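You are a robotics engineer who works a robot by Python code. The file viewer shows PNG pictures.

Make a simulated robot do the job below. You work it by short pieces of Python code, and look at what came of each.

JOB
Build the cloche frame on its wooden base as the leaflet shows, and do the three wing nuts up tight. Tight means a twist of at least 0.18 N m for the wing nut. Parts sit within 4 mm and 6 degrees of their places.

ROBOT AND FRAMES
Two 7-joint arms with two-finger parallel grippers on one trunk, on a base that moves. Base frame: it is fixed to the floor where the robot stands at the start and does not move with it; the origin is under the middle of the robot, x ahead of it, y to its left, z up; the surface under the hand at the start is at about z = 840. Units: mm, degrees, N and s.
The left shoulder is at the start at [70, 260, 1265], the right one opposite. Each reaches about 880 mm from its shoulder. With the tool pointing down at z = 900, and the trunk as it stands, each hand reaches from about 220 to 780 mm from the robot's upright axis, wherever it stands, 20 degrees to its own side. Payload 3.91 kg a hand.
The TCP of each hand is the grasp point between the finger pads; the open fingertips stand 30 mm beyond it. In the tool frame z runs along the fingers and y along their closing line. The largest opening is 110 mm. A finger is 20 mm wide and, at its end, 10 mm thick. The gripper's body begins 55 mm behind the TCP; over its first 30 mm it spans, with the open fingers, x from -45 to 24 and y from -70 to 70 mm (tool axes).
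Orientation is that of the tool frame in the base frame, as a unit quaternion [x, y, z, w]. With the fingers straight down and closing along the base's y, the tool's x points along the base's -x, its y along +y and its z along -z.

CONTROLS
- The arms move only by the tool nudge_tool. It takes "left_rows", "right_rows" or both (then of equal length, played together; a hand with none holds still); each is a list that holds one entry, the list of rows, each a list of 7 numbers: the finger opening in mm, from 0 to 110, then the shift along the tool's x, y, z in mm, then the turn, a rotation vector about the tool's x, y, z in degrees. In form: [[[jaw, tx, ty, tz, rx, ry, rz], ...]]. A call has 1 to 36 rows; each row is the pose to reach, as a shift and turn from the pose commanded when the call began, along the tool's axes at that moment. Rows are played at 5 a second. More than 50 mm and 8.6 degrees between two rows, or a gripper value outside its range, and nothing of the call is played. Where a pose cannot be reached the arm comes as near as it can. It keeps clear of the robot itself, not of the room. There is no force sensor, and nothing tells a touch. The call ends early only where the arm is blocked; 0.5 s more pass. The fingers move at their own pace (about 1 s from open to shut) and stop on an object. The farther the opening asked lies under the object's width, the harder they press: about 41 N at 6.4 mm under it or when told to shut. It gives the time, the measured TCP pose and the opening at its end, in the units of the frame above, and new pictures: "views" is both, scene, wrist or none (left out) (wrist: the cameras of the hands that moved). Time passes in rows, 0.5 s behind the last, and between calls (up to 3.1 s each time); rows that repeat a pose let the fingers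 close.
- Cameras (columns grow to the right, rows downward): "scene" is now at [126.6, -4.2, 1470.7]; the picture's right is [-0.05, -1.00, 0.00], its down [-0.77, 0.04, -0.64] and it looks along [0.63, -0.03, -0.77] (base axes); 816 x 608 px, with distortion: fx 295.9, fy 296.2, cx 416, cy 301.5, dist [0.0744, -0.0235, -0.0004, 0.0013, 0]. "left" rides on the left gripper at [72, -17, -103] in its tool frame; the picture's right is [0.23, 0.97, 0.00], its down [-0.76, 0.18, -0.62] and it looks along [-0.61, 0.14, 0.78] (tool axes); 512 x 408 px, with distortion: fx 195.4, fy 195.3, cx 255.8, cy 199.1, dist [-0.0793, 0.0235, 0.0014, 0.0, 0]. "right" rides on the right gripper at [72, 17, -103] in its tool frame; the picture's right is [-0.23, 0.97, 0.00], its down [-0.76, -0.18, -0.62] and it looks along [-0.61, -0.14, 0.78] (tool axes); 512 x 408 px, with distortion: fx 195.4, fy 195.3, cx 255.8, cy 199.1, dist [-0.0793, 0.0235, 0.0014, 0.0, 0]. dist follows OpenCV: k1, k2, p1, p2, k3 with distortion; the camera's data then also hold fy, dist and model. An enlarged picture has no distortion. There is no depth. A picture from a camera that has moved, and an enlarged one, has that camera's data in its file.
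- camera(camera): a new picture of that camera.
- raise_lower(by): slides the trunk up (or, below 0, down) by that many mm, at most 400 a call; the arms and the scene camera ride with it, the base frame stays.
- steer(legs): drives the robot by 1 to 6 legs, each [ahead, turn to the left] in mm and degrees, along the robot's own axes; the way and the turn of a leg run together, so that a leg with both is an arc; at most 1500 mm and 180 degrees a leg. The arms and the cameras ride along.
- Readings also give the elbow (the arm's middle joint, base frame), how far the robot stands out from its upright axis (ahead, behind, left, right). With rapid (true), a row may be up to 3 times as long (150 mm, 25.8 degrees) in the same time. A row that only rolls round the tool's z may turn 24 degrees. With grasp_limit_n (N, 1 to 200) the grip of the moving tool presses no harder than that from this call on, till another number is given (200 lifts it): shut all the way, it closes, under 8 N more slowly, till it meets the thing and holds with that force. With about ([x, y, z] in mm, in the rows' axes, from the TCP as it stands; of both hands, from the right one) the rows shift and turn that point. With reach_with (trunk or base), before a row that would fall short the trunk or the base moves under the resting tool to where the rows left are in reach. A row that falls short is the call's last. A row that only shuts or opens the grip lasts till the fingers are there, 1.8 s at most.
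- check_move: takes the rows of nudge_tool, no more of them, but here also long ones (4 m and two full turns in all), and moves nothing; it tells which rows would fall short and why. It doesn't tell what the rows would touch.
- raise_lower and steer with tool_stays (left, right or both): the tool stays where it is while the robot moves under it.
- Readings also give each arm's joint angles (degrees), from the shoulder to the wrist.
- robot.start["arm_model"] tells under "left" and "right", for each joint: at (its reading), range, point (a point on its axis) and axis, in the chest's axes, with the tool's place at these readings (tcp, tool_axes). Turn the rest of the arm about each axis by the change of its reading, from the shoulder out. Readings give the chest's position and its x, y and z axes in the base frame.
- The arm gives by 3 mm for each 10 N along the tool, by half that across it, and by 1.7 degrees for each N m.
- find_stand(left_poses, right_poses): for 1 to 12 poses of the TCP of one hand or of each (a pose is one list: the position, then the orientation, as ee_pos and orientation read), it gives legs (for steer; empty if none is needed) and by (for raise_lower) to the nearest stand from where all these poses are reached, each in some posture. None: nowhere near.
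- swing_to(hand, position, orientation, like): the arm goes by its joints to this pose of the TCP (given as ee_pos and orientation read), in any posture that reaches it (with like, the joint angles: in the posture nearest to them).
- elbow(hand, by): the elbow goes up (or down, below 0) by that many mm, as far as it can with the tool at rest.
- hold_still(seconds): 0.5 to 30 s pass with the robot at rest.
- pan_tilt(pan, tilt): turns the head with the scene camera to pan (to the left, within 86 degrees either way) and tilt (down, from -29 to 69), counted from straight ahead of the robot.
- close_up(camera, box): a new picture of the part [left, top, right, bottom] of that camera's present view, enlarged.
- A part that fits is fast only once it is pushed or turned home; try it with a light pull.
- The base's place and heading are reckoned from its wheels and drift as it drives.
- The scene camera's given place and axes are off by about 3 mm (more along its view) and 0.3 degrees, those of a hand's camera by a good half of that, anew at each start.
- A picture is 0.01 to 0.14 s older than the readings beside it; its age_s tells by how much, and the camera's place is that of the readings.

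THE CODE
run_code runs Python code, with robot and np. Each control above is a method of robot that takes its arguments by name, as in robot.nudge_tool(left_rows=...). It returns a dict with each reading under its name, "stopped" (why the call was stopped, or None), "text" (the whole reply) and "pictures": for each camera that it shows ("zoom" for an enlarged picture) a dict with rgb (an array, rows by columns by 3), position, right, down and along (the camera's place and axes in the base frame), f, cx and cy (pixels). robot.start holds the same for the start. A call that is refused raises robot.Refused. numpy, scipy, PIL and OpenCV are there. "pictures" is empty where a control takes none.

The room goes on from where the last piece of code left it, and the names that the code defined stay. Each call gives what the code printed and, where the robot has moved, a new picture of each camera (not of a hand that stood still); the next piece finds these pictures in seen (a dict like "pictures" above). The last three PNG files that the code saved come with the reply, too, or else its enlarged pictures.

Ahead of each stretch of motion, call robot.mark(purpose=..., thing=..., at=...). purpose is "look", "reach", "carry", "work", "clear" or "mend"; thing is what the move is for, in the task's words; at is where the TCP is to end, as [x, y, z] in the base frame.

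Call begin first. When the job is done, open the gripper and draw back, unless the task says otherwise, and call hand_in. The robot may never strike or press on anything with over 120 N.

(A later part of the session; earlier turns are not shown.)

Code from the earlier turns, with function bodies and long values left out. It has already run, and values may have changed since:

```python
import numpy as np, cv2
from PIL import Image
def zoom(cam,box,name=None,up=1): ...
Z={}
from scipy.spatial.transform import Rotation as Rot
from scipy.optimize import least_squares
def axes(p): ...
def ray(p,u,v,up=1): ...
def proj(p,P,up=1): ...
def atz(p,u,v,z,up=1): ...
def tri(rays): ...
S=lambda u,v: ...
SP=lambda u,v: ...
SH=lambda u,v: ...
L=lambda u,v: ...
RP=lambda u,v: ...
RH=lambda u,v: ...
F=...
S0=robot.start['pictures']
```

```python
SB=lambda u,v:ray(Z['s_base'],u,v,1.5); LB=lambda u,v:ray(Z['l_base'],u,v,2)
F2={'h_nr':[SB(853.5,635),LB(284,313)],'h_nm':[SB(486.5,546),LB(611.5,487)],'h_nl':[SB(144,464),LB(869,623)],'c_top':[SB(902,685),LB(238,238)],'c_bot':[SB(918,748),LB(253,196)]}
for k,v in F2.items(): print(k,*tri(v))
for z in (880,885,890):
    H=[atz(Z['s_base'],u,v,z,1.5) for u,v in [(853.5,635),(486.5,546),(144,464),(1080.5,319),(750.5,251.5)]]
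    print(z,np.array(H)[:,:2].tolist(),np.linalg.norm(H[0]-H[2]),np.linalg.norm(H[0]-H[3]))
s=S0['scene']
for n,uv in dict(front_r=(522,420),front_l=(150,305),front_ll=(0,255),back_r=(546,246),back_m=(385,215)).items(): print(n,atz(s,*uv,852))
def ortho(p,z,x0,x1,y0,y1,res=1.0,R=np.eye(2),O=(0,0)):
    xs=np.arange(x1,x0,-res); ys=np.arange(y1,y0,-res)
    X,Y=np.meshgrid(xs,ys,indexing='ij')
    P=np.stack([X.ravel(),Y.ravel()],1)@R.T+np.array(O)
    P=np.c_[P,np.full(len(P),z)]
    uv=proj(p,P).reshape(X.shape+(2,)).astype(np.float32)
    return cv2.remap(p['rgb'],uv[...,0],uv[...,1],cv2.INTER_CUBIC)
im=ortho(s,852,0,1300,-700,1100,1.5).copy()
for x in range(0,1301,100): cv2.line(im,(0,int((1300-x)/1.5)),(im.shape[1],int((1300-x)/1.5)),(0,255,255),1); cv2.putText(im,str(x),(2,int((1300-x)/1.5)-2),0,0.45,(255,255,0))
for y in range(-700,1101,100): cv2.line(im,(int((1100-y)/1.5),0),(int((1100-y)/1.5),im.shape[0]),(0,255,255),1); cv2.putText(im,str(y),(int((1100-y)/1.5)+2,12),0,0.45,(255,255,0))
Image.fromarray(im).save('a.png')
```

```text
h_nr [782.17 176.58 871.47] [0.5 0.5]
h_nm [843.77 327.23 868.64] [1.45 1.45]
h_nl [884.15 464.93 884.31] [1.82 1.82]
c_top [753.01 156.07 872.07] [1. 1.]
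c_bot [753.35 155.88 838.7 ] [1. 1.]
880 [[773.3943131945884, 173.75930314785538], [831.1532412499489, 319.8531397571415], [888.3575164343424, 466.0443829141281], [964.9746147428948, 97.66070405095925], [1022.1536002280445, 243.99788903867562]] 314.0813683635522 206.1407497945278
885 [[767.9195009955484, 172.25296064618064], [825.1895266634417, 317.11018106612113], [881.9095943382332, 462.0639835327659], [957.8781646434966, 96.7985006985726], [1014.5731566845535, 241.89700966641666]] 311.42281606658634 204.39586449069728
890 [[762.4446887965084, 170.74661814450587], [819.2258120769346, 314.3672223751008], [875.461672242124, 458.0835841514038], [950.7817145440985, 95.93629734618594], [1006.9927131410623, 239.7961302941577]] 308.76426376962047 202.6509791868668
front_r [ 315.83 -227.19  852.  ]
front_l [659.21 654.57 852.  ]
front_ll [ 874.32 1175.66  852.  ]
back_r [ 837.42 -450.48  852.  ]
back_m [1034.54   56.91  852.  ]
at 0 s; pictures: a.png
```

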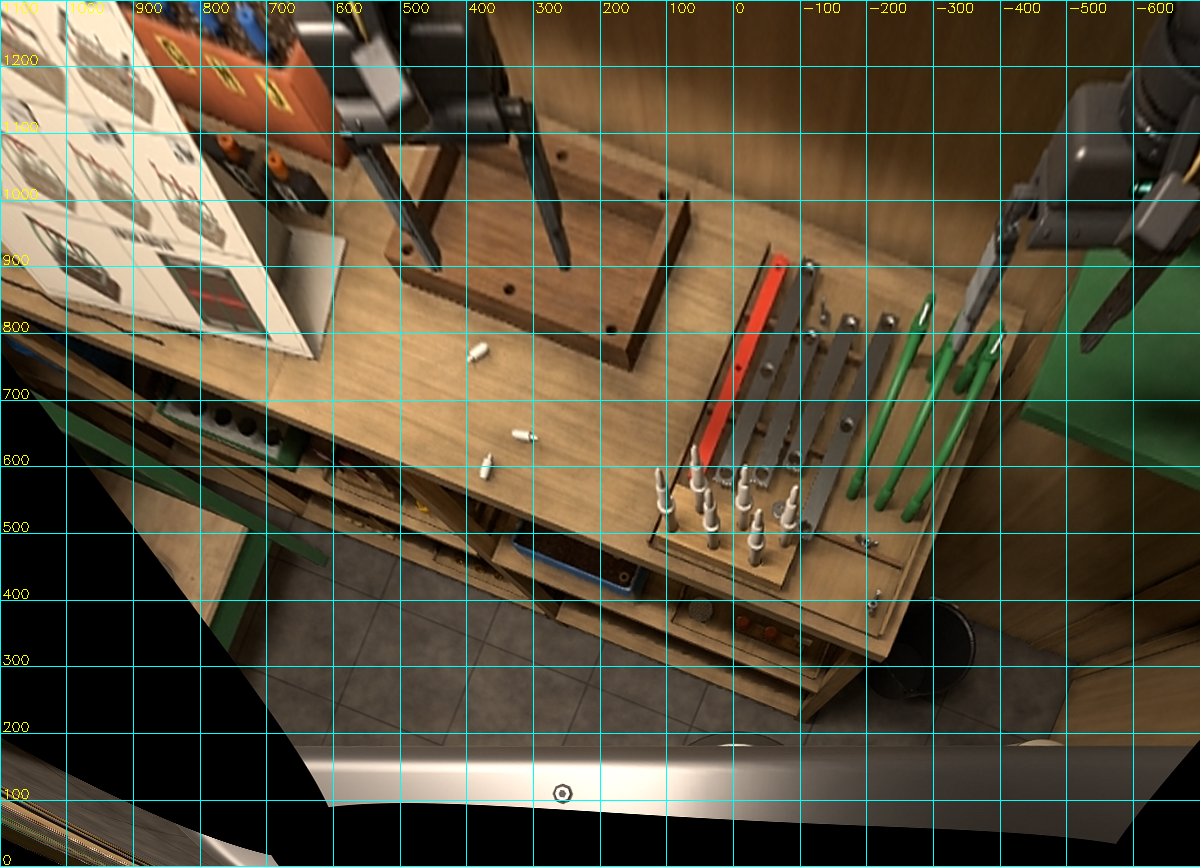

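```python
Z['s_shelf']=zoom('scene',[220,0,640,260],'a.png',1.5)
Z['s_floor']=zoom('scene',[340,330,816,560],'b.png',1.5)
Z['s_left']=zoom('scene',[0,230,400,560],'c.png',1.5)
```

```text
at 0 s; pictures: a.png, b.png, c.png
```

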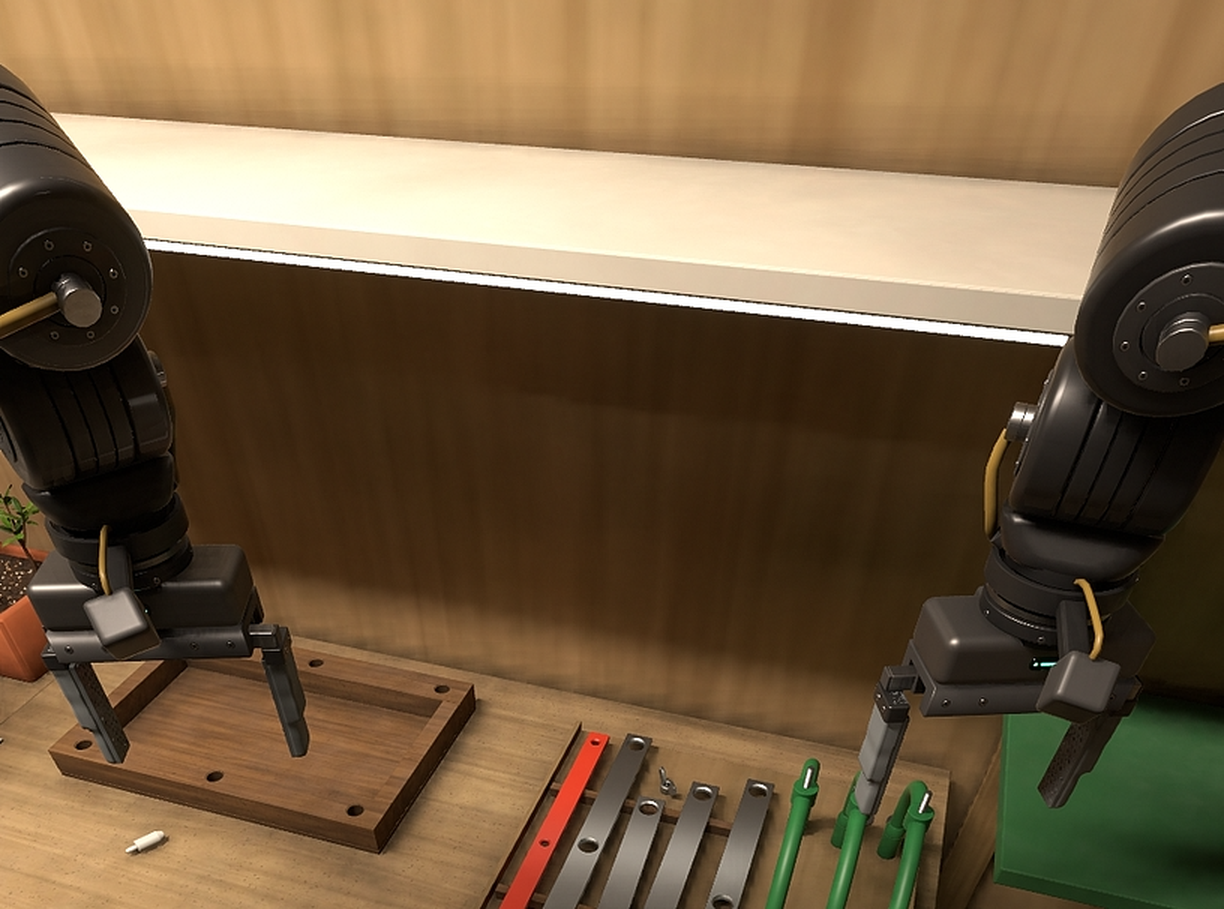

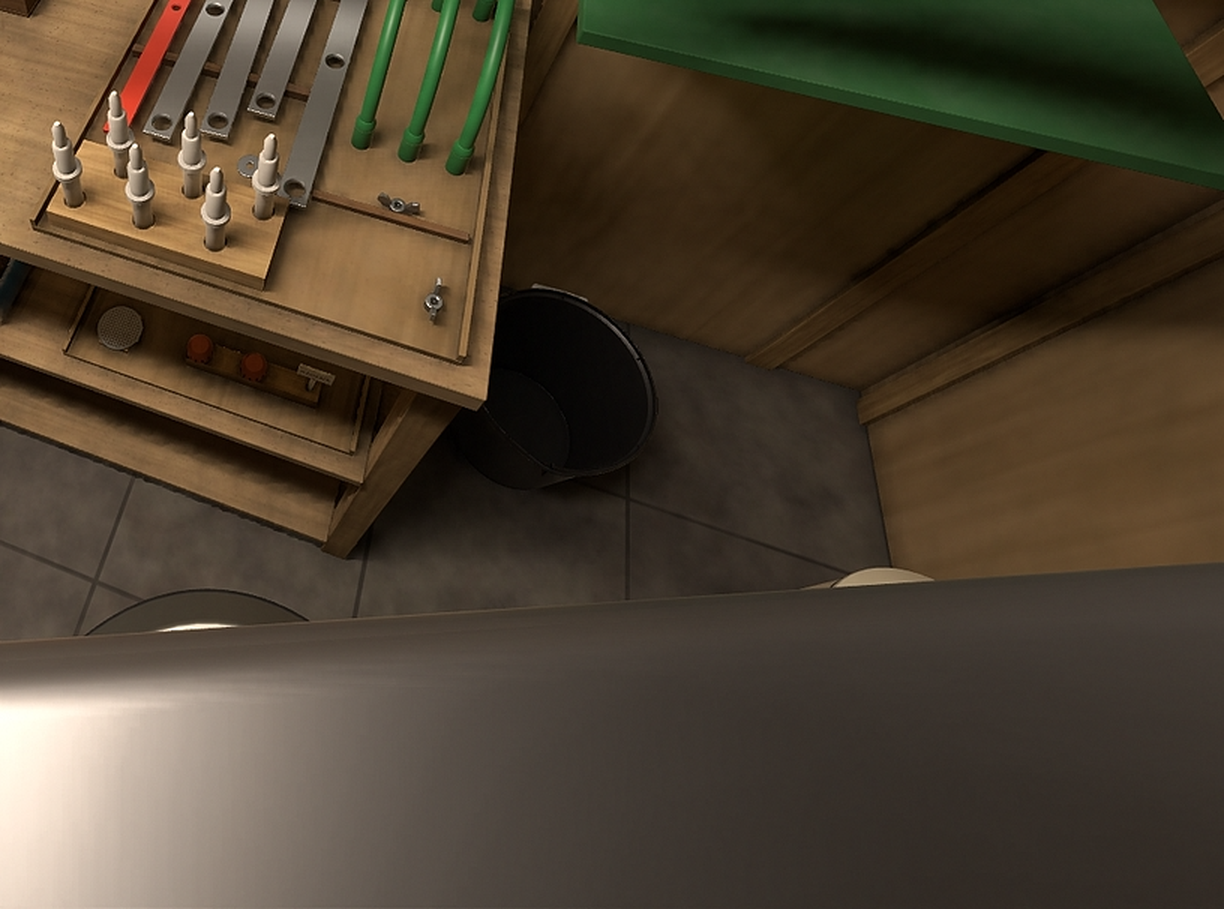

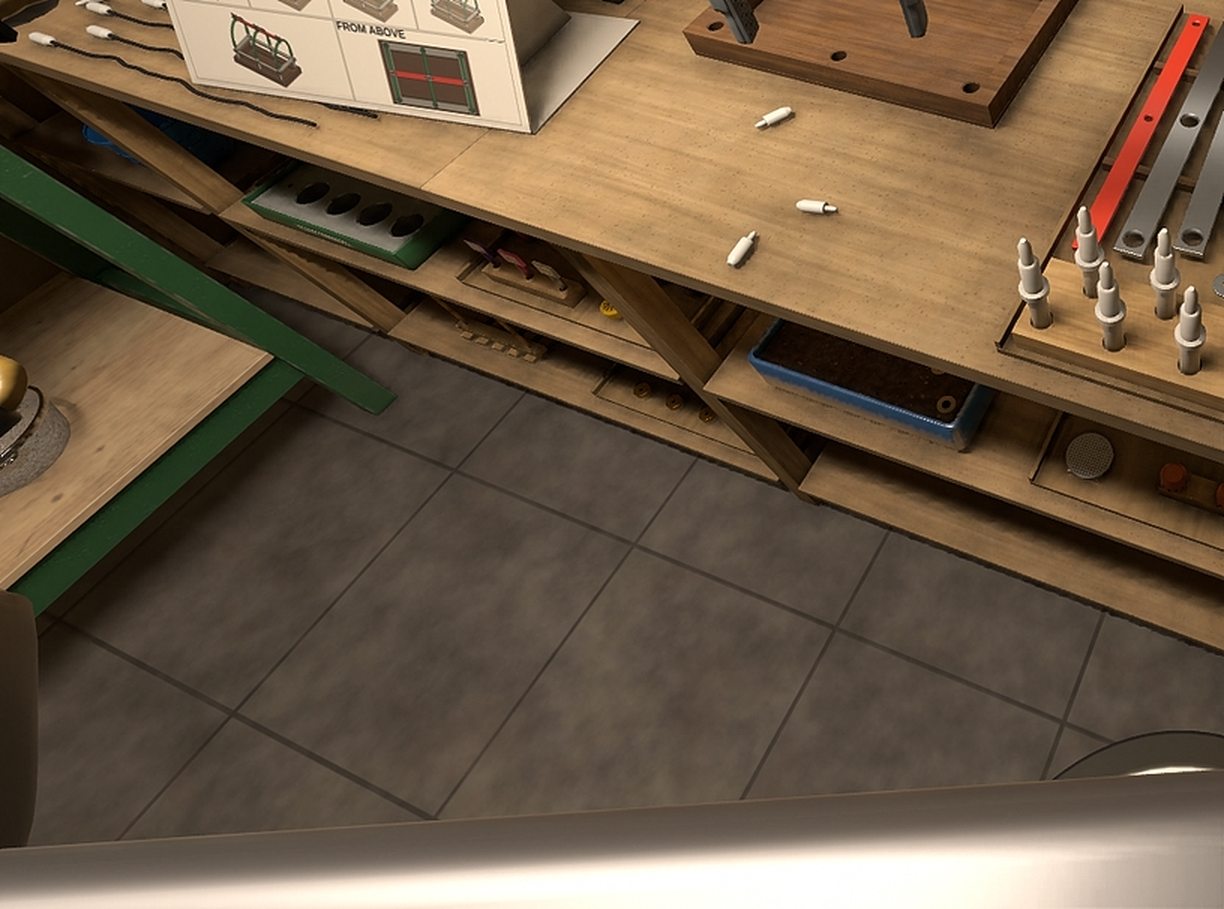

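```python
th=np.radians(-21.4); N=np.array([np.cos(th),np.sin(th),0]); U=np.array([-np.sin(th),np.cos(th),0]); RB=np.array([N,U,[0,0,1]]).T
B=lambda P:np.asarray(P)@RB   # base -> bench (n,u,z)
W=lambda Q:np.asarray(Q)@RB.T
fl=Z['s_floor']
for uv in [(630,325),(745,357),(860,392),(888,565),(345,557),(200,590),(90,632),(305,620)]: print(uv,B(atz(fl,*uv,0,1.5)))
print('table corner',B(atz(fl,487,400,840,1.5)),B(atz(Z['s_shelf'],948,770,840,1.5)),B(atz(Z['s_shelf'],300,637,840,1.5)))
def atn(p,u,v,n,up=1):
    o,d=ray(p,u,v,up); return o+d*(n-o@N)/(d@N)
sh=Z['s_shelf']
for wall in (965,1000,1040):
    a=[B(atn(sh,u,v,wall,1.5)) for u,v in [(60,114),(600,151),(1110,187)]]
    zt=np.mean([x[2] for x in a])
    b=[B(atz(sh,u,v,zt,1.5)) for u,v in [(135,210),(600,253),(1075,297)]]
    nf=np.mean([x[0] for x in b])
    print(wall,a,b,B(atn(sh,600,284,nf,1.5)),B(atn(sh,600,298,nf,1.5)))
lf=Z['s_left']
print('green leg',B(atz(lf,385,405,0,1.5)), 'bench legs',B(atz(lf,815,503,0,1.5)),B(atz(lf,430,355,0,1.5)))
print('leaflet',B(atz(lf,532,132,840,1.5)),B(atz(lf,638,22,840,1.5)))
print('drippers',[B(atz(lf,u,v,845,1.5)) for u,v in [(773,117),(815,206),(741,250)]])
for k,v in F.items(): print(k,B(tri(v)[0]))
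for u,v in [(853.5,635),(486.5,546),(144,464),(1080.5,319),(750.5,251.5)]: print(B(atz(Z['s_base'],u,v,872,1.5)))
```

```text
(630, 325) [ 959.97 -544.35    0.  ]
(745, 357) [ 962.03 -748.22    0.  ]
(860, 392) [ 957.98 -940.8     0.  ]
(888, 565) [ 668.25 -933.08    0.  ]
(345, 557) [ 405.35 -104.3     0.  ]
(200, 590) [288.89 103.3    0.  ]
(90, 632) [183.96 245.97   0.  ]
(305, 620) [302.54 -63.14   0.  ]
table corner [ 381.13 -103.32  840.  ] [ 950.1  -105.97  840.  ] [956.31 684.   840.  ]
965 [array([ 965.  ,  793.85, 1323.87]), array([ 965.  ,  302.35, 1324.84]), array([ 965.  ,  -59.04, 1325.01])] [array([ 708.04,  531.83, 1324.58]), array([ 710.72,  223.14, 1324.58]), array([ 712.8 ,  -31.12, 1324.58])] [ 710.52  222.74 1309.93] [ 710.52  222.58 1303.08]
1000 [array([1000.  ,  824.96, 1317.8 ]), array([1000.  ,  313.12, 1318.81]), array([1000.  ,  -63.23, 1318.98])] [array([ 732.4 ,  552.09, 1318.53]), array([ 735.2 ,  230.62, 1318.53]), array([ 737.36,  -34.16, 1318.53])] [ 734.99  230.21 1303.28] [ 734.99  230.04 1296.14]
1040 [array([1040.  ,  860.51, 1310.85]), array([1040.  ,  325.42, 1311.91]), array([1040.  ,  -68.03, 1312.09])] [array([ 760.25,  575.25, 1311.62]), array([ 763.17,  239.18, 1311.62]), array([ 765.43,  -37.63, 1311.62])] [ 762.95  238.74 1295.67] [ 762.95  238.57 1288.22]
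green leg [ 317.78 1690.91    0.  ] bench legs [414.42 809.47   0.  ] [ 426.83 1700.85    0.  ]
leaflet [487.35 876.27 840.  ] [670.9  898.19 840.  ]
drippers [array([582.04, 645.06, 845.  ]), array([491.52, 533.21, 845.  ]), array([424.78, 568.01, 845.  ])]
red_mid [679.02 260.08 873.04]
red_near [520.73 262.05 873.63]
LA_far [854.4  216.64 867.91]
LA_mid [693.4  218.79 868.95]
LA_near [530.71 221.14 873.84]
SA_far [757.29 178.94 873.09]
SA_near [549.08 171.49 873.38]
SB_far [794.21 133.45 873.08]
SB_near [585.85 135.21 873.65]
LB_far [820.52  79.52 870.08]
LB_mid [660.19  81.66 870.75]
LB_near [497.33  82.58 877.7 ]
washer [517.98 128.62 862.13]
post_tip [463.23 102.27 991.89]
h1_tip [ 681.33   37.03 1021.64]
h3_tip [ 680.32  -51.17 1021.46]
h1_boss [ 681.3    36.32 1001.96]
h3_boss [ 679.34  -51.38 1002.99]
nut_far [805.74 172.79 864.28]
[663.95 449.41 872.  ]
[664.43 608.64 872.  ]
[664.34 767.75 872.  ]
[872.88 448.45 872.  ]
[872.72 607.69 872.  ]
at 0 s; pictures: none, as the robot has not moved
```

```python
import time
def onvert(p,u,v,xy,up=1):
    o,d=ray(p,u,v,up); t=((np.array(xy)-o[:2])@d[:2])/(d[:2]@d[:2]); return o+t*d
sp=Z['s_posts']; xy=(468.6,-73.8)
for n,uv in dict(tip=(984,256),cone=(980,282),shoulder=(975,335),collar_top=(965,430),collar_bot=(963,445),blocktop=(953,541)).items():
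    P=onvert(sp,*uv,xy,1.5); print(n,P, 'mm/px',((P-sp['position'])@sp['along'])/sp['f']/1.5)
P=atz(sp,958,797,880,1.5); print('block corner',P,onvert(sp,953,845,P[:2],1.5))
P=atz(sp,78,597,860,1.5); print('tray corner',P,onvert(sp,80,612,P[:2],1.5),onvert(sp,68,572,P[:2],1.5))
sn=Z['s_near']; P=atz(sn,690,570,868,1.5); print('nut',B(P),((P-sn['position'])@sn['along'])/sn['f']/1.5, B(atz(sn,565,238,868,1.5)))
print([B(atz(sn,u,v,880,1.5)) for u,v in [(512,205),(628,238),(708,497),(687,612)]])
r=robot.check_move(left_rows=[[[110,0,0,50,0,0,0],[110,0,0,100,0,30,0]]]); print(r)
zoom('scene',[475,335,505,357],'a.png',1); zoom('scene',[490,370,520,393],'b.png',1); zoom('scene',[430,232,460,254],'c.png',1)
```

```text
tip [468.62 -73.69 992.11] mm/px 0.19603886029641185
cone [468.66 -73.5  983.28] mm/px 0.19831730237853606
shoulder [468.62 -73.7  964.75] mm/px 0.2030755459692651
collar_top [468.58 -73.88 929.16] mm/px 0.21222096041853952
collar_bot [468.6  -73.82 923.22] mm/px 0.21374890958719586
blocktop [468.55 -74.04 883.27] mm/px 0.22401466922755445
block corner [408.44 -69.14 880.  ] [408.37 -69.45 856.7 ]
tray corner [478.17 125.46 860.  ] [477.95 126.06 853.49] [478.05 125.79 871.62]
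nut [435.61 -48.88 868.  ] 0.234588705061805 [516.05  -6.09 868.  ]
[array([513.54,   9.19, 880.  ]), array([513.11, -20.11, 880.  ]), array([448.87, -48.56, 880.  ]), array([418.91, -47.82, 880.  ])]
{'stopped': None, 'text': 'left hand would fall short: row 2 (row 2: joint 3, 5 at its end (1 is at the shoulder); short by 16.0 mm and 10.0 degrees; the last pose is in reach with the trunk moved by 100.0 mm; with reach_with the robot looks for a place from which the rows are in reach)', 'left hand would fall short': 'row 2 (row 2: joint 3, 5 at its end (1 is at the shoulder); short by 16.0 mm and 10.0 degrees; the last pose is in reach with the trunk moved by 100.0 mm; with reach_with the robot looks for a place from which the rows are in reach)', 'pictures': {}}
at 0 s; pictures: scene, a.png, b.png, c.png
```

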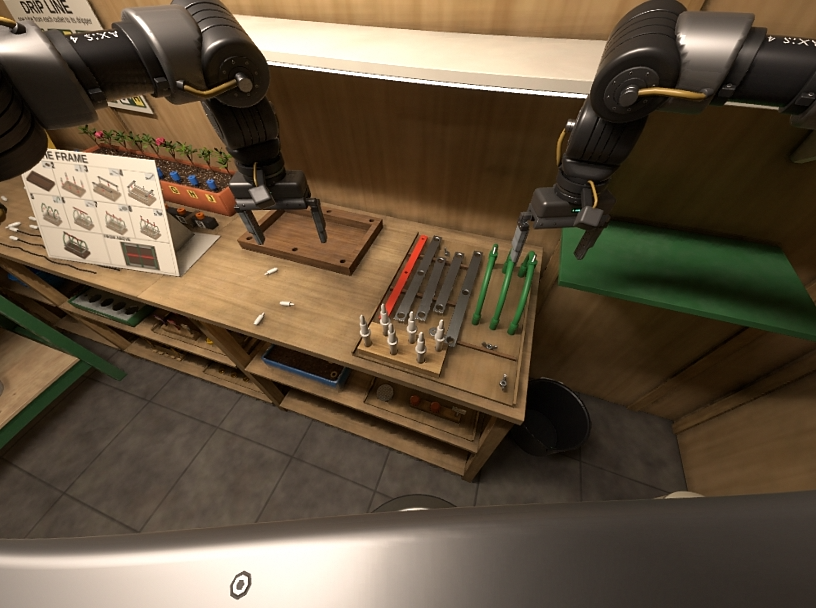

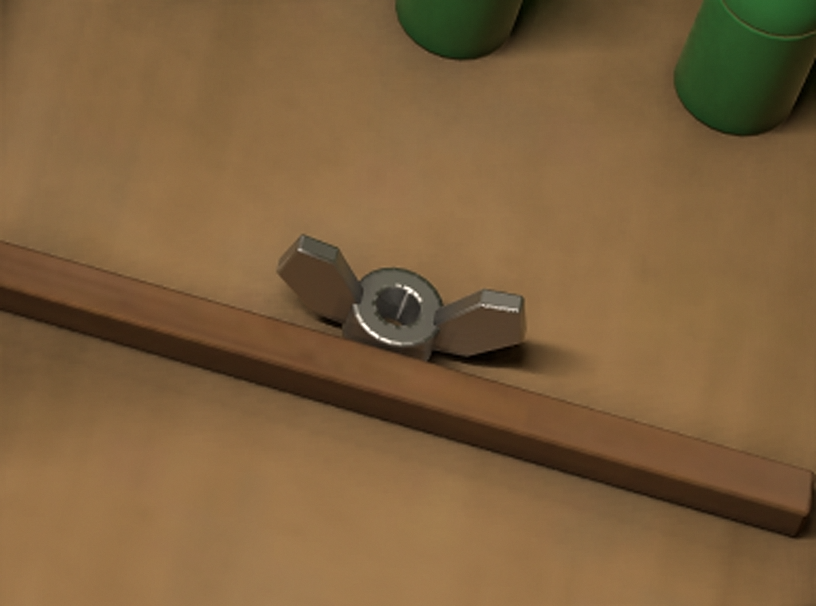

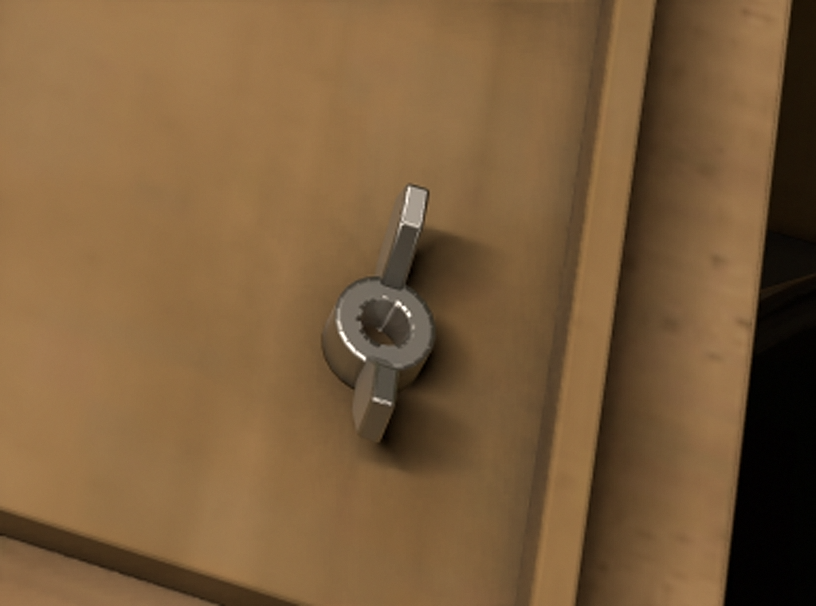

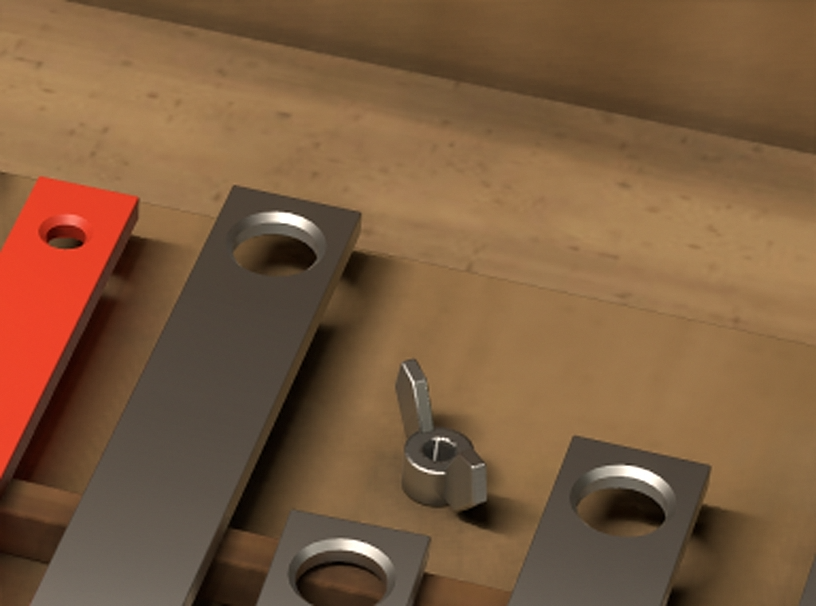

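```python
def corr(p,c):
    # c: 3 translation (camera axes), 3 rotation (deg, camera axes)
    A=axes(p); q=dict(p); A2=A@Rot.from_rotvec(np.radians(c[3:])).as_matrix()
    q['position']=np.array(p['position'])+A@c[:3]; q['right'],q['down'],q['along']=A2.T; return q
CAMOF=lambda k:{'s':0,'l':1,'r':2}[k[0]]
UP={k:(1.5 if k[0]=='s' else 2) for k in Z}
O0={'red_mid':[('s_rails',296,440),('l_rails',539,568),('r_hoops',927,543)],'red_near':[('l_rails',628,250),('r_posts',718,504)],'red_far':[('s_rails',453,125)],
'LA_far':[('s_rails',583,131),('l_rails',404,750)],'LA_mid':[('s_rails',432,447),('l_rails',447,539)],'LA_near':[('s_rails',246,844),('l_rails',515,203),('r_posts',574,519)],
'SA_far':[('s_rails',622,331),('l_rails',341,601),('r_hoops',677,662)],'SA_near':[('s_rails',443,840),('l_rails',361,158),('r_posts',380,561)],
'SB_far':[('s_rails',790,286),('l_rails',235,610),('r_hoops',561,707)],'SB_near':[('s_rails',610,770),('l_rails',241,192),('r_posts',206,670)],
'LB_far':[('s_rails',966,277),('l_rails',113,590)],'LB_mid':[('s_rails',853,629),('l_rails',84,285)],'LB_near':[('s_posts',1073,455),('r_posts',191,296)],
'washer':[('s_posts',903,369),('r_posts',280,417)],'post_tip':[('s_posts',984,256),('r_posts',756,23)],
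'h1_tip':[('s_hoops',539,99),('r_hoops',522,716)],'h3_tip':[('s_hoops',863,167),('r_hoops',224,678)],
'h1_boss':[('s_hoops',527,152),('r_hoops',504,673)],'h3_boss':[('s_hoops',844,221),('r_hoops',226,638)],
'nut_far':[('s_rails',680,256),('l_rails',334,656),('r_hoops',620,719)],
'h_nr':[('s_base',853.5,635),('l_base',284,313),('l_rails',885,718)],'h_nm':[('s_base',486.5,546),('l_base',611.5,487)],'h_nl':[('s_base',144,464)],'h_fr':[('s_base',1080.5,319)],'h_fm':[('s_base',750.5,251.5)],
'c_top':[('s_base',902,685),('l_base',238,238)],'c_bot':[('s_base',918,748),('l_base',253,196),('l_rails',864,644)]}
names=list(O0)
def init(k):
    o=O0[k]
    return tri([ray(Z[a],u,v,UP[a]) for a,u,v in o])[0] if len(o)>1 else atz(Z[o[0][0]],o[0][1],o[0][2],872,UP[o[0][0]])
x0=np.r_[np.zeros(18),np.array([init(k) for k in names]).ravel()]
def res(x,constraints=True):
    C=x[:18].reshape(3,6); P=dict(zip(names,x[18:].reshape(-1,3))); r=[]
    cz={k:corr(Z[k],C[CAMOF(k)]) for k in Z if k in('s_rails','s_posts','s_hoops','s_base','l_rails','l_base','r_posts','r_hoops')}
    for k,o in O0.items():
        for a,u,v in o: r+=list((proj(cz[a],P[k],UP[a])[0]-[u,v])/1.2)
    r+=list(C[0]/[2,2,4,.2,.2,.2])+list(C[1]/[1.2,1.2,2,.12,.12,.12])+list(C[2]/[1.2,1.2,2,.12,.12,.12])
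    rl=[k for k in names if k[:2] in('LA','LB','SA','SB')]; zm=np.mean([P[k][2] for k in rl]); r+=[(P[k][2]-zm)/0.2 for k in rl]
    r+=[(P[k][2]-P['red_mid'][2])/.2 for k in('red_near','red_far')]
    r+=[(P[k][2]-P['c_top'][2])/.1 for k in('h_nr','h_nm','h_nl','h_fr','h_fm')]
    d=lambda a,b:np.linalg.norm(P[a]-P[b])
    ds=[d('LA_far','LA_mid'),d('LA_near','LA_mid'),d('LB_far','LB_mid'),d('LB_near','LB_mid'),d('red_far','red_mid'),d('red_near','red_mid'),d('h_nr','h_nm'),d('h_nl','h_nm'),d('h_fr','h_fm')]
    dw=[d('SA_far','SA_near'),d('SB_far','SB_near'),d('h_nr','h_fr'),d('h_nm','h_fm')]
    res.ds=ds;res.dw=dw
    r+=list((np.array(ds)-np.mean(ds))/.2)+list((np.array(dw)-np.mean(dw))/.2)
    return np.array(r)
sol=least_squares(res,x0,loss='soft_l1'); r=res(sol.x)
print(sol.cost,np.abs(r).max()); print(sol.x[:18].reshape(3,6)); print(np.array(res.ds),np.array(res.dw))
for k,P in zip(names,sol.x[18:].reshape(-1,3)): print(k,B(P))
C0=sol.x[:18].reshape(3,6)
```

```text
13.73286577883728 1.9112436502694172
[[-0.67  0.98 -3.8   0.04 -0.13  0.01]
 [-0.22 -0.56 -0.95 -0.    0.06  0.18]
 [ 0.31  0.92  1.76  0.02 -0.13 -0.05]]
[158.52 158.5  158.52 158.46 158.49 158.46 158.5  158.52 158.51] [208.04 208.05 208.01 207.98]
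red_mid [679.69 260.65 871.67]
red_near [521.24 261.51 871.69]
red_far [838.18 260.62 871.66]
LA_far [847.76 217.85 872.41]
LA_mid [689.26 220.12 872.4 ]
LA_near [530.77 221.83 872.38]
SA_far [757.06 179.1  872.4 ]
SA_near [549.15 171.99 872.32]
SB_far [793.98 133.56 872.45]
SB_near [585.95 135.54 872.41]
LB_far [815.9   81.19 872.44]
LB_mid [657.39  83.11 872.41]
LB_near [498.93  84.31 872.41]
washer [519.93 130.99 856.51]
post_tip [464.43 104.11 988.24]
h1_tip [ 684.88   38.19 1018.57]
h3_tip [ 683.93  -50.98 1018.34]
h1_boss [685.    37.51 998.54]
h3_boss [682.99 -51.22 999.6 ]
nut_far [806.27 172.91 863.68]
h_nr [656.92 448.28 878.92]
h_nm [657.32 606.78 878.92]
h_nl [657.39 765.3  878.92]
h_fr [864.92 447.93 878.91]
h_fm [865.3  606.44 878.91]
c_top [638.09 419.18 878.92]
c_bot [639.36 419.63 844.85]
at 0 s; pictures: none, as the robot has not moved
```

```python
AM=robot.start['arm_model']
def rodr(a,t):
    K=np.array([[0,-a[2],a[1]],[a[2],0,-a[0]],[-a[1],a[0],0]]); return np.eye(3)+np.sin(t)*K+(1-np.cos(t))*K@K
MOD={}
for h in('left','right'):
    m=AM[h]; ax=np.array(m['axis']); ax/=np.linalg.norm(ax,axis=1)[:,None]
    MOD[h]=dict(q0=np.array(m['at']),lo=np.array(m['range'])[:,0],hi=np.array(m['range'])[:,1],pt=np.array(m['point']),ax=ax,tcp=np.array(m['tcp']),R=np.array(m['tool_axes']).T)
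def fk(h,q):
    m=MOD[h]; R=np.eye(3); t=np.zeros(3); pts=[];axs=[]
    for i in range(7):
        pts.append(R@m['pt'][i]+t); axs.append(R@m['ax'][i])
        Ri=rodr(m['ax'][i],np.radians(q[i]-m['q0'][i])); t=t+R@(m['pt'][i]-Ri@m['pt'][i]); R=R@Ri
    return R@m['tcp']+t,R@m['R'],np.array(pts),np.array(axs)
def ik(h,p,R,q,iters=60,pull=0.3,qref=None):
    m=MOD[h]; q=np.array(q,float); mid=(m['lo']+m['hi'])/2; half=(m['hi']-m['lo'])/2
    for it in range(iters):
        pp,RR,pts,axs=fk(h,q)
        e=np.r_[(p-pp)/200,Rot.from_matrix(R@RR.T).as_rotvec()]
        J=np.vstack([np.cross(axs,pp-pts).T/200,axs.T])
        free=np.ones(7)
        for k in range(2):
            Jf=J*free; Ji=Jf.T@np.linalg.inv(Jf@Jf.T+1e-3*np.eye(6)); dq=Ji@e
            if it<iters-8 and pull:
                g=-((q-mid)/half)**5*pull if qref is None else np.radians(qref-q)*pull
                dq+=(np.eye(7)-Ji@Jf)@(g*free)
            qn=q+np.degrees(dq); bad=((qn<m['lo'])&(q<=m['lo']+1e-6))|((qn>m['hi'])&(q>=m['hi']-1e-6))
            if not bad.any(): break
            free[bad]=0
        s=min(1,0.35/max(np.abs(dq).max(),1e-9)); q=np.clip(q+np.degrees(dq)*s,m['lo'],m['hi'])
    pp,RR,pts,axs=fk(h,q)
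    return q,np.linalg.norm(p-pp),np.degrees(Rot.from_matrix(R@RR.T).magnitude())
def Rz(a): return rodr(np.array([0,0,1.]),np.radians(a))
def Ry(a): return rodr(np.array([0,1.,0]),np.radians(a))
def Rx(a): return rodr(np.array([1.,0,0]),np.radians(a))
RDOWN=np.diag([-1.,1,-1])
def ori(az,tilt,top=False):
    # bench axes: fingers point down and, by tilt, toward azimuth az (0 = to the wall); camera below unless top
    return Rz(az)@Ry(-tilt)@RDOWN@(Rz(180) if top else np.eye(3))
def tochest(st,p,R):
    n,u,hd,z=st; A=Rz(hd); return A.T@(np.array(p,float)-[n,u,z]),A.T@R
def shelfclear(h,st,q):
    n,u,hd,z=st; A=Rz(hd); p,R,pts,axs=fk(h,q); o=np.array([n,u,z])
    S=[(pts[3],70),(pts[4]+30*axs[4],50),(pts[4]-30*axs[4],50),(pts[5]+15*axs[5],47),(pts[5]-15*axs[5],47),((pts[3]+pts[4])/2,60),(pts[6],45)]
    sg=-1 if h=='left' else 1
    S+=[(p+R@[84,19*sg,-118],26)]+[(p+R@[x,y,zz],8) for x in(-40,20) for y in(-66,66) for zz in(-60,-112)]
    best=1e9
    for c,r in S:
        c=A@c+o; dn=max(705-c[0],0); dz=max(1300-c[2],c[2]-1325,0); best=min(best,np.hypot(dn,dz)-r,958-c[0]-r)
    return best
print(fk('left',np.zeros(7))[2], fk('left',np.zeros(7))[0], fk('left',np.zeros(7))[1],fk('left',np.zeros(7))[3])
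rng=np.random.default_rng(0)
st=(80,170,-30,1265)
for nm,p,R in [('far-left post',(845,765,975),ori(20,45)),('same top',(845,765,975),ori(20,45,True)),('nut',(745,765,1145),ori(0,45)),('hoop pick',(660,-51,1000),ori(0,45)),('post pick',(420,250,975),ori(0,45)),('rail pick',(690,220,895),ori(0,0))]:
    out=[]
    for k in range(12):
        m=MOD['left']; q,e,er=ik('left',*tochest(st,p,R),rng.uniform(m['lo'],m['hi']))
        if e<1 and er<.5: out.append(tuple(np.round(q/5)*5)+(round(shelfclear('left',st,q)),))
    print(nm); [print('   ',np.array(o)) for o in set(out)]
```

```text
[[  69.7   187.8     0.1 ]
 [  69.7   260.2     0.1 ]
 [  69.67  260.16 -113.41]
 [ 100.62  260.19 -378.29]
 [  69.6   260.15 -610.39]
 [  69.68  260.18 -687.85]
 [  69.69  260.16 -742.85]] [  69.78  260.19 -877.85] [[-1. -0.  0.]
 [-0.  1. -0.]
 [-0. -0. -1.]] [[ 0. -1.  0.]
 [ 1.  0.  0.]
 [-0.  0.  1.]
 [ 0. -1. -0.]
 [ 1.  0.  0.]
 [ 0. -1.  0.]
 [-0.  0.  1.]]
far-left post
    [ 50.  35.  80.  65.  40. -65. -90.  96.]
    [  75.   95. -100.   70.  -25.  -10.  115.   81.]
    [ 55.  95. -85.  70. -25. -10. 120.  80.]
    [ 50.  35.  75.  70.  40. -65. -80.  96.]
    [ 15.  95. -55.  70. -15. -10. 125.  76.]
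    [ 20.  40.  70.  70. -35. -70.  10.  96.]
same top
    [ 75.  40. 100.  65.  50. -45.  50.  58.]
    [ 50.  35.  80.  65.  40. -65.  90. 100.]
    [ 55.  35.  80.  65.  45. -65.  85.  95.]
    [ 30.  95. -65.  70. -20. -10. -55.  77.]
    [ 55.  95. -85.  70. -20. -10. -60.  79.]
    [ 60.  95. -90.  70. -25. -10. -60.  80.]
    [ -5. 100. -40.  70. -10.  -5. -45.  73.]
    [ 50.  35.  80.  70.  40. -65.  95. 103.]
    [ 90.  45. 110.  65.  45. -30.  35.  18.]
nut
    [  45.   45.   75.   90.    5. -115.  -60.   36.]
    [150.  50.  90.  85.  60.  -0. 155.  36.]
    [ 75. 115. -75.  85. -50.   5.  95.  36.]
    [-50.  70.  95.  80. -85. -20.  80.  36.]
    [ 50. 120. -70.  90. -30.  10. 105.  36.]
    [ 40. 125. -75.  90. -15.  15. 115.  36.]
hoop pick
    [  55.   10.  -70.   95.   25. -115.   65.  184.]
post pick
rail pick
    [  85.   45. -100.  100.  -75.   -5.  170.   28.]
    [  95.  -20.  120.  100.   65.   -0. -140.   66.]
at 0 s; pictures: none, as the robot has not moved
```

```python
import os; print(os.cpu_count())
def tipto(P,az,tilt,back=25,top=False):
    R=ori(az,tilt,top); return np.array(P,float)-R[:,2]*back,R
KP=[('postpick1',(420,240,950),[-60,-40,-20],35),('postpick2',(420,120,950),[-70,-50],35),
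('post_nr',(657,448,950),[0,20],35),('post_fl',(865,765,950),[20,40],35),('post_fl_up',(865,765,1000),[20,40],35),('post_fr',(865,448,1000),[0,20],35),
('LA',(689,220,868),[0],35),('LB',(657,83,868),[0],35),('Lnear',(657,607,1000),[90],35),('Lfar',(865,607,1000),[90],35),('Lfar_lo',(865,607,925),[90],35),
('S_l',(761,765,935),[0],35),('S_l_up',(761,765,1000),[0],35),
('hoop3',(670,-51,985),[0],45),('hoop_l',(745,765,1125),[0],45),('hoop_r',(745,448,1125),[0],45),
('ridgepick',(680,261,870),[0],55),('ridge',(761,607,1128),[90],55),
('wash3',(835,-55,856),[-30,-15],45),('wash1',(520,131,856),[-60,-30],45),
('nutA',(806,173,865),[20],45),('nutB',(516,-6,865),[-90],45),('nutC',(436,-49,865),[0],45),
('nut_l',(761,765,1125),[-30],45),('nut_l2',(761,765,1125),[45],45),('nut_r',(761,448,1125),[-45],45),('nut_r2',(761,448,1125),[45],45)]
def margin(h,q):
    m=MOD[h]; return min((q-m['lo']).min(),(m['hi']-q).min(),q[3]-15)
def evalst(st,h='left',verbose=False,KP=KP):
    out=[]
    for nm,P,azs,tl in KP:
        best=(-999,None)
        for az in azs:
            p,R=tipto(P,az,tl); q,e,er=ik(h,*tochest(st,p,R),[70,60,-85,80,-45,0,110],iters=25)
            sc=margin(h,q)-e-er*2
            if sc>best[0]: best=(sc,q,az,e,er)
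        out.append(best[0])
        if verbose: print('%-11s %6.1f'%(nm,best[0]),np.round(best[1]),best[2],'err %.0f %.0f'%best[3:],'shelf %.0f'%shelfclear(h,st,best[1]))
    return np.array(out)
t0=time.time(); evalst((80,170,-30,1265),verbose=True); print(time.time()-t0)
```

```text
2
postpick1   -110.0 [  70.   81. -132.  144.    4.  -27.   66.] -60 err 76 17 shelf 137
postpick2    -68.2 [ 103.   21. -147.  144.  -12.  -51.  130.] -70 err 52 8 shelf -4
post_nr        5.0 [ 55.  93. -76. 139. -62. -47. 158.] 0 err 0 0 shelf 119
post_fl       44.0 [ 58.  90. -78.  59. -40.  -3. 113.] 20 err 0 0 shelf 54
post_fl_up    33.9 [ 66.  92. -74.  60. -50.  -7. 108.] 20 err 0 0 shelf 7
post_fr       19.9 [ 76.  79. -77.  97. -64. -27. 131.] 0 err 0 0 shelf 3
LA           -28.0 [ 49.  50. -66. 117. -84. -61. 172.] 0 err 15 7 shelf 161
LB           -55.3 [ 52.  31. -68. 105. -84. -66. 172.] 0 err 31 12 shelf 190
Lnear       -157.6 [-31.  49.  52. 118. -84. -67. 172.] 90 err 83 37 shelf 172
Lfar         -29.5 [  88.   39. -118.    2.  -84.   -6.  172.] 90 err 10 3 shelf -8
Lfar_lo        6.0 [ 61.  51. -23.  27. -78. -81. 163.] 90 err 0 0 shelf 19
S_l           41.1 [ 54. 106. -96.  80. -16.   8. 106.] 0 err 0 0 shelf 112
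S_l_up        36.4 [ 64. 111. -88.  82. -34.   7. 100.] 0 err 0 0 shelf 74
hoop3        -86.4 [ 71.  13. -75.  87. -84. -64. 172.] 0 err 53 17 shelf 106
hoop_l        26.5 [ 73. 120. -74.  91. -46.   5.  97.] 0 err 0 0 shelf 49
hoop_r        10.3 [  7. 113.  -9. 134. -59. -28. 161.] 0 err 0 0 shelf 49
ridgepick     18.0 [ 50.  57. -92. 126. -28. -94. 139.] 0 err 0 0 shelf 156
ridge       -177.9 [ 137.   67. -147.   70.  -84.  -19.  172.] 90 err 107 35 shelf -32
wash3         44.2 [ 61.  21. -75.  65. -30. -45.  97.] -30 err 0 0 shelf 110
wash1          8.7 [ 28.  56. -79. 135.   2. -58.  59.] -60 err 0 0 shelf 234
nutA         -20.6 [ 53.  30. -59.  80. -84. -78. 172.] 20 err 13 4 shelf 146
nutB          26.1 [ 52.  40. -82. 118. -34. -32.  74.] -90 err 0 0 shelf 178
nutC         -53.5 [  35.    5.  -80.  107.  -16. -115.  118.] 0 err 40 7 shelf 348
nut_l         34.4 [ 58. 113. -69.  65. -45.  42.  66.] -30 err 0 0 shelf 19
nut_l2        12.4 [ 52. 109. -51.  96. -72. -30. 153.] 45 err 0 0 shelf -4
nut_r         30.5 [ 76. 103. -65. 112. -54.   9.  91.] -45 err 0 0 shelf -1
nut_r2      -109.7 [ 149.   73. -142.  111.  -84.  -18.  172.] 45 err 58 26 shelf -36
0.9930505752563477
at 0 s; pictures: none, as the robot has not moved
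```

```python
Z0={h:fk(h,np.zeros(7)) for h in MOD}
def bfk(h,Q):
    p0,R0,pt,ax=Z0[h]; n=len(Q); R=np.tile(np.eye(3),(n,1,1)); t=np.zeros((n,3)); pts=np.empty((n,7,3)); axs=np.empty((n,7,3)); Qr=np.radians(Q)
    for i in range(7):
        pts[:,i]=R@pt[i]+t; axs[:,i]=R@ax[i]; a=ax[i]; K=np.array([[0,-a[2],a[1]],[a[2],0,-a[0]],[-a[1],a[0],0]])
        Ri=np.eye(3)+np.sin(Qr[:,i])[:,None,None]*K+(1-np.cos(Qr[:,i]))[:,None,None]*(K@K)
        R=R@Ri; t=pts[:,i]-R@pt[i]
    return R@p0+t,R@R0,pts,axs
def bik(h,P,Rt,Q,iters=30,pull=0.15):
    m=MOD[h]; Q=Q.copy(); mid=(m['lo']+m['hi'])/2; half=(m['hi']-m['lo'])/2
    for it in range(iters):
        p,R,pts,axs=bfk(h,Q)
        e=np.c_[(P-p)/200,Rot.from_matrix(Rt@R.transpose(0,2,1)).as_rotvec()]
        J=np.concatenate([np.cross(axs,p[:,None]-pts)/200,axs],2).transpose(0,2,1)
        x=(Q-mid)/half; w=np.clip(1-x**8,0.02,1); g=-x**5*(pull if it<iters-5 else 0)
        Jw=J*w[:,None,:]; A=Jw@J.transpose(0,2,1)+1e-3*np.eye(6)
        dq=g+(Jw.transpose(0,2,1)@np.linalg.solve(A,(e-(J@g[...,None])[...,0])[...,None]))[...,0]
        s=np.minimum(1,0.5/np.maximum(np.abs(dq).max(1),1e-9)); Q=np.clip(Q+np.degrees(dq)*s[:,None],m['lo'],m['hi'])
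    p,R,pts,axs=bfk(h,Q)
    return Q,np.linalg.norm(P-p,axis=1),np.degrees(Rot.from_matrix(Rt@R.transpose(0,2,1)).magnitude())
def bshelf(h,st,Q):
    n,u,hd,z=st; A=Rz(hd); p,R,pts,axs=bfk(h,Q); o=np.array([n,u,z]); sg=-1 if h=='left' else 1
    S=[(pts[:,3],70),(pts[:,4]+30*axs[:,4],50),(pts[:,4]-30*axs[:,4],50),(pts[:,5]+15*axs[:,5],47),(pts[:,5]-15*axs[:,5],47),((pts[:,3]+pts[:,4])/2,60),(pts[:,6],45)]
    S+=[(p+R@np.array([84,19*sg,-118]),26)]+[(p+R@np.array([x,y,zz]),8) for x in(-40,20) for y in(-66,66) for zz in(-60,-112)]
    best=np.full(len(Q),1e9)
    for c,r in S:
        c=c@A.T+o; dn=np.maximum(705-c[:,0],0); dz=np.maximum(np.maximum(1300-c[:,2],c[:,2]-1325),0); best=np.minimum(best,np.minimum(np.hypot(dn,dz),958-c[:,0])-r)
    return best
SEEDS=np.array([[70,60,-85,80,-45,0,110],[100,30,-100,90,-70,10,140],[30,80,-40,90,-20,-30,60],[20,20,0,90,0,-60,0],[50,40,70,70,30,-60,-60],[60,90,-90,80,-20,20,-60]],float)
def evalst(st,h,KP,verbose=False,seeds=SEEDS):
    Ps=[];Rs=[];ids=[];Q=[];info=[]
    for i,(nm,P,azs,tl,*tp) in enumerate(KP):
        for az in azs:
          for t in np.atleast_1d(tl):
            p,R=tochest(st,*tipto(P,az,t,top=bool(tp and tp[0])))
            for s in seeds: Ps.append(p);Rs.append(R);ids.append(i);Q.append(s);info.append((az,t))
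    Q,e,er=bik(h,np.array(Ps),np.array(Rs),np.array(Q)); m=MOD[h]; ids=np.array(ids)
    mg=np.minimum(np.minimum((Q-m['lo']).min(1),(m['hi']-Q).min(1)),Q[:,3]-15); sh=bshelf(h,st,Q)
    sc=np.minimum(mg,sh-10)-e-2*er; out=[]
    for i,k in enumerate(KP):
        j=np.where(ids==i)[0]; j=j[np.argmax(sc[j])]; out.append(sc[j])
        if verbose: print('%-11s %6.1f'%(k[0],sc[j]),np.round(Q[j]),[int(a) for a in info[j]],'err %.0f %.0f shelf %.0f'%(e[j],er[j],sh[j]))
    return np.array(out)
KR=[('postpick1',(420,240,950),[0,30,60],30),('postpick2',(420,120,950),[0,30],30),
('post_nr',(657,448,950),[20,50],30),('post_fl',(865,765,950),[40,60],30),('post_fl_up',(865,765,1000),[40,60],30),('post_fr',(865,448,1000),[20,50],30),
('LA',(689,220,868),[0],35),('LB',(657,83,868),[0],35),('Lnear',(657,607,1000),[90],35),('Lfar',(865,607,1000),[90],35),('Lfar_lo',(865,607,925),[90],35),
('S_l',(761,765,935),[0],35),('S_l_up',(761,765,1000),[0],35),
('hoop3',(670,-51,985),[0],45),('hoop_l',(745,765,1125),[0],45),('hoop_r',(745,448,1125),[0],45),
('ridgepick',(680,261,870),[0],55),('ridge',(761,607,1128),[90],55),
('wash3',(835,-55,856),[-15,0,15],45),('wash1',(520,131,856),[0,30],45),
('nutA',(806,173,865),[20],45),('nutB',(516,-6,865),[90,0],45),('nutC',(436,-49,865),[0],45),
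('nut_l',(761,765,1125),[0],45),('nut_l2',(761,765,1125),[50],50),('nut_r',(761,448,1125),[-30],45),('nut_r2',(761,448,1125),[45],45)]
t0=time.time(); evalst((80,520,20,1200),'right',KR,True); print(time.time()-t0)
```

```text
postpick1   -134.7 [ 15. 129. -74. 144.  -0.  -9.  65.] [60, 30] err 110 12 shelf 272
postpick2    -40.2 [ 34. 136. -98. 144.   0.  -7.  75.] [30, 30] err 33 4 shelf 339
post_nr       17.3 [ 93.  56. -93. 127. -65. -18. 127.] [50, 30] err 0 0 shelf 78
post_fl       10.3 [ 71. -13.  -7.  29. -16. -70.  12.] [40, 30] err 0 0 shelf 49
post_fl_up     9.9 [ 74. -13.  -5.  31. -17. -76.  12.] [40, 30] err 0 0 shelf 49
post_fr        7.2 [  50.    2.   13.   88.   -9. -108.   -4.] [20, 30] err 0 0 shelf 66
LA            19.3 [ 66.  78. -81. 125. -61. -43. 146.] [0, 35] err 0 0 shelf 170
LB            24.3 [ 73. 100. -99. 120. -35. -29. 117.] [0, 35] err 0 0 shelf 215
Lnear          4.1 [ 97.  38. -93. 105. -55.   7.  90.] [90, 35] err 0 0 shelf 14
Lfar           9.0 [  71.   -8.   34.   46.   -1. -105.  -77.] [90, 35] err 0 0 shelf 19
Lfar_lo        9.0 [ 66.  -8.  34.  42.   5. -97. -86.] [90, 35] err 0 0 shelf 19
S_l           11.4 [ 57. -12. -45.  62.  11. -95.  51.] [0, 35] err 0 0 shelf 144
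S_l_up        10.4 [  62.  -13.  -43.   64.   13. -102.   46.] [0, 35] err 0 0 shelf 84
hoop3         31.6 [ 99. 115. -95. 107. -50. -10.  96.] [0, 45] err 0 0 shelf 186
hoop_l         4.3 [  72.  -12.  -46.   72.    8. -111.   51.] [0, 45] err 0 0 shelf 49
hoop_r       -43.4 [ 124.   35. -109.  118.  -84.  -19.  172.] [0, 45] err 7 18 shelf 32
ridgepick     11.9 [ -9.  29.  17. 132. -41. -70.  67.] [0, 55] err 0 0 shelf 306
ridge        -59.9 [ 93.  40. -74.  81. -57.  23.  72.] [90, 55] err 0 0 shelf -50
wash3         58.8 [ 55.  83. -80.  74. -24. -16. 111.] [-15, 45] err 0 0 shelf 129
wash1         13.1 [-48.  35.  61. 131. -68. -11.  65.] [30, 45] err 0 0 shelf 369
nutA          46.8 [ 24.  78. -38.  97. -32. -17.  90.] [20, 45] err 0 0 shelf 151
nutB          44.9 [ 33. 102. -84.  78. -33.  64.  11.] [90, 45] err 0 0 shelf 233
nutC          13.4 [  66.  133. -134.  121.   17.   -4.   78.] [0, 45] err 0 0 shelf 446
nut_l          7.0 [  73.  -12.  -45.   69.   10. -108.   49.] [0, 45] err 0 0 shelf 39
nut_l2         2.1 [ 59. -21. -13.  83.  45. -97. -48.] [50, 50] err 0 0 shelf 13
nut_r          6.4 [ 134.   10. -136.  102.  -78.    1. -143.] [-30, 45] err 0 0 shelf 30
nut_r2        -4.5 [111.  58. -91. 112. -62.  -6. 121.] [45, 45] err 0 0 shelf 5
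0.21163344383239746
at 0 s; pictures: none, as the robot has not moved
```

```python
KR=[('postpick1',(420,240,950),[-60,-30,0,30,60],25),('postpick2',(420,120,950),[-60,-30,0,30],25),
('post_nr',(657,448,950),[20,50],25),('post_fl',(865,765,950),[40,60],25),('post_fl_up',(865,765,1000),[40,60],25),('post_fr',(865,448,1000),[20,50],25),
('LA',(689,220,868),[0],30),('LB',(657,83,868),[0],30),('Lnear',(657,607,995),[90],30),('Lfar',(865,607,995),[90],30),
('S_l',(761,765,935),[0],30),('S_r_up',(761,448,995),[0],30),
('hoop3',(670,-51,985),[0],45),('hoop_l',(745,765,1125),[0],45),('hoop_r',(745,448,1125),[0],45),
('ridgepick',(680,261,870),[0],55),('ridge',(761,607,1128),[90],55),
('wash3',(835,-55,856),[-15,15],42),('wash1',(520,131,856),[-40,0,40],42),
('nutA',(806,173,865),[20],45),('nutB',(516,-6,865),[90],45),('nutC',(436,-49,865),[0],45),
('nut_l',(761,765,1125),[0],45),('nut_l2',(761,765,1125),[45],50),('nut_r',(761,448,1125),[-30],45),('nut_r2',(761,448,1125),[45],50)]
print([k[0] for k in KR])
t0=time.time()
for u0,hd in [(450,10),(450,35),(550,10),(550,35),(650,10),(650,35),(650,55),(750,35)]:
    A=np.array([evalst((80,u0,hd,z),'right',KR,seeds=SEEDS[:5]) for z in (1000,1120,1265,1400)])
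    print(u0,hd,np.round(A.max(0)).astype(int),'\n      ',A.argmax(0))
print(time.time()-t0)
```

```text
['postpick1', 'postpick2', 'post_nr', 'post_fl', 'post_fl_up', 'post_fr', 'LA', 'LB', 'Lnear', 'Lfar', 'S_l', 'S_r_up', 'hoop3', 'hoop_l', 'hoop_r', 'ridgepick', 'ridge', 'wash3', 'wash1', 'nutA', 'nutB', 'nutC', 'nut_l', 'nut_l2', 'nut_r', 'nut_r2']
450 10 [   7    8   32 -118 -107   17   48   50   24  -47 -176   23   44 -149   17   46  -38   52   39   56   47   35 -153    3    4    9] 
       [3 3 3 1 1 3 3 3 0 1 0 3 3 3 3 3 0 2 3 2 3 3 3 1 3 1]
450 35 [  2   9  24  19  19  26  36  40  14   9  21  18  35  15   7  37 -37  52  27  62  25  20  18  12 -54  11] 
       [3 3 3 1 2 3 3 3 0 3 2 3 3 3 3 3 3 2 3 3 3 3 3 0 3 1]
550 10 [ 13  18  35 -40 -46  24  54  58  23 -29   2  27  59   7  19  51 -52  41  50  62  37  36   7   8   4   8] 
       [3 3 3 1 1 3 3 3 0 2 2 3 3 3 3 3 3 1 3 2 1 3 3 0 3 1]
550 35 [ 13  14  25  27  26  21  41  52  14   9  35  20  29   8  11  35 -59  47  22  56  29  19  10  13 -32   5] 
       [3 3 3 3 3 3 3 3 0 3 3 3 2 3 3 3 2 2 3 3 1 3 3 0 3 1]
650 10 [ 23  33  40   9  10  30  60  57  21   9  17  27  51  20  20  55 -53  26  63  54  18  35  20   9   7   5] 
       [3 3 3 1 2 3 3 3 0 2 3 3 2 3 3 3 3 0 3 2 1 3 3 0 3 1]
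650 35 [ 28  18  27  31  29  19  52  44   8   9  30  21  22   5  10  35 -60  36  35  51   1  15   7  12   1   6] 
       [3 3 3 3 3 3 3 3 3 3 3 3 2 3 3 3 3 0 3 2 0 3 3 0 3 0]
650 55 [ 10  16  24  29  19  13  25  20  19  -9  24  17   8  -1   7  24 -52  10  18  17 -55 -88   2   8   6   4] 
       [3 3 3 3 3 3 3 3 0 3 3 3 1 3 1 2 0 0 3 2 0 2 3 3 3 2]
750 35 [ 18  20  34  32  24  19  47  28  26   5  29  19  24   6  18  37 -57 -41  30  37 -85  10   8   9  10   4] 
       [3 3 3 3 3 3 3 2 0 3 3 3 1 3 1 3 0 0 3 1 0 2 3 1 3 1]
5.722075700759888
at 0 s; pictures: none, as the robot has not moved
```

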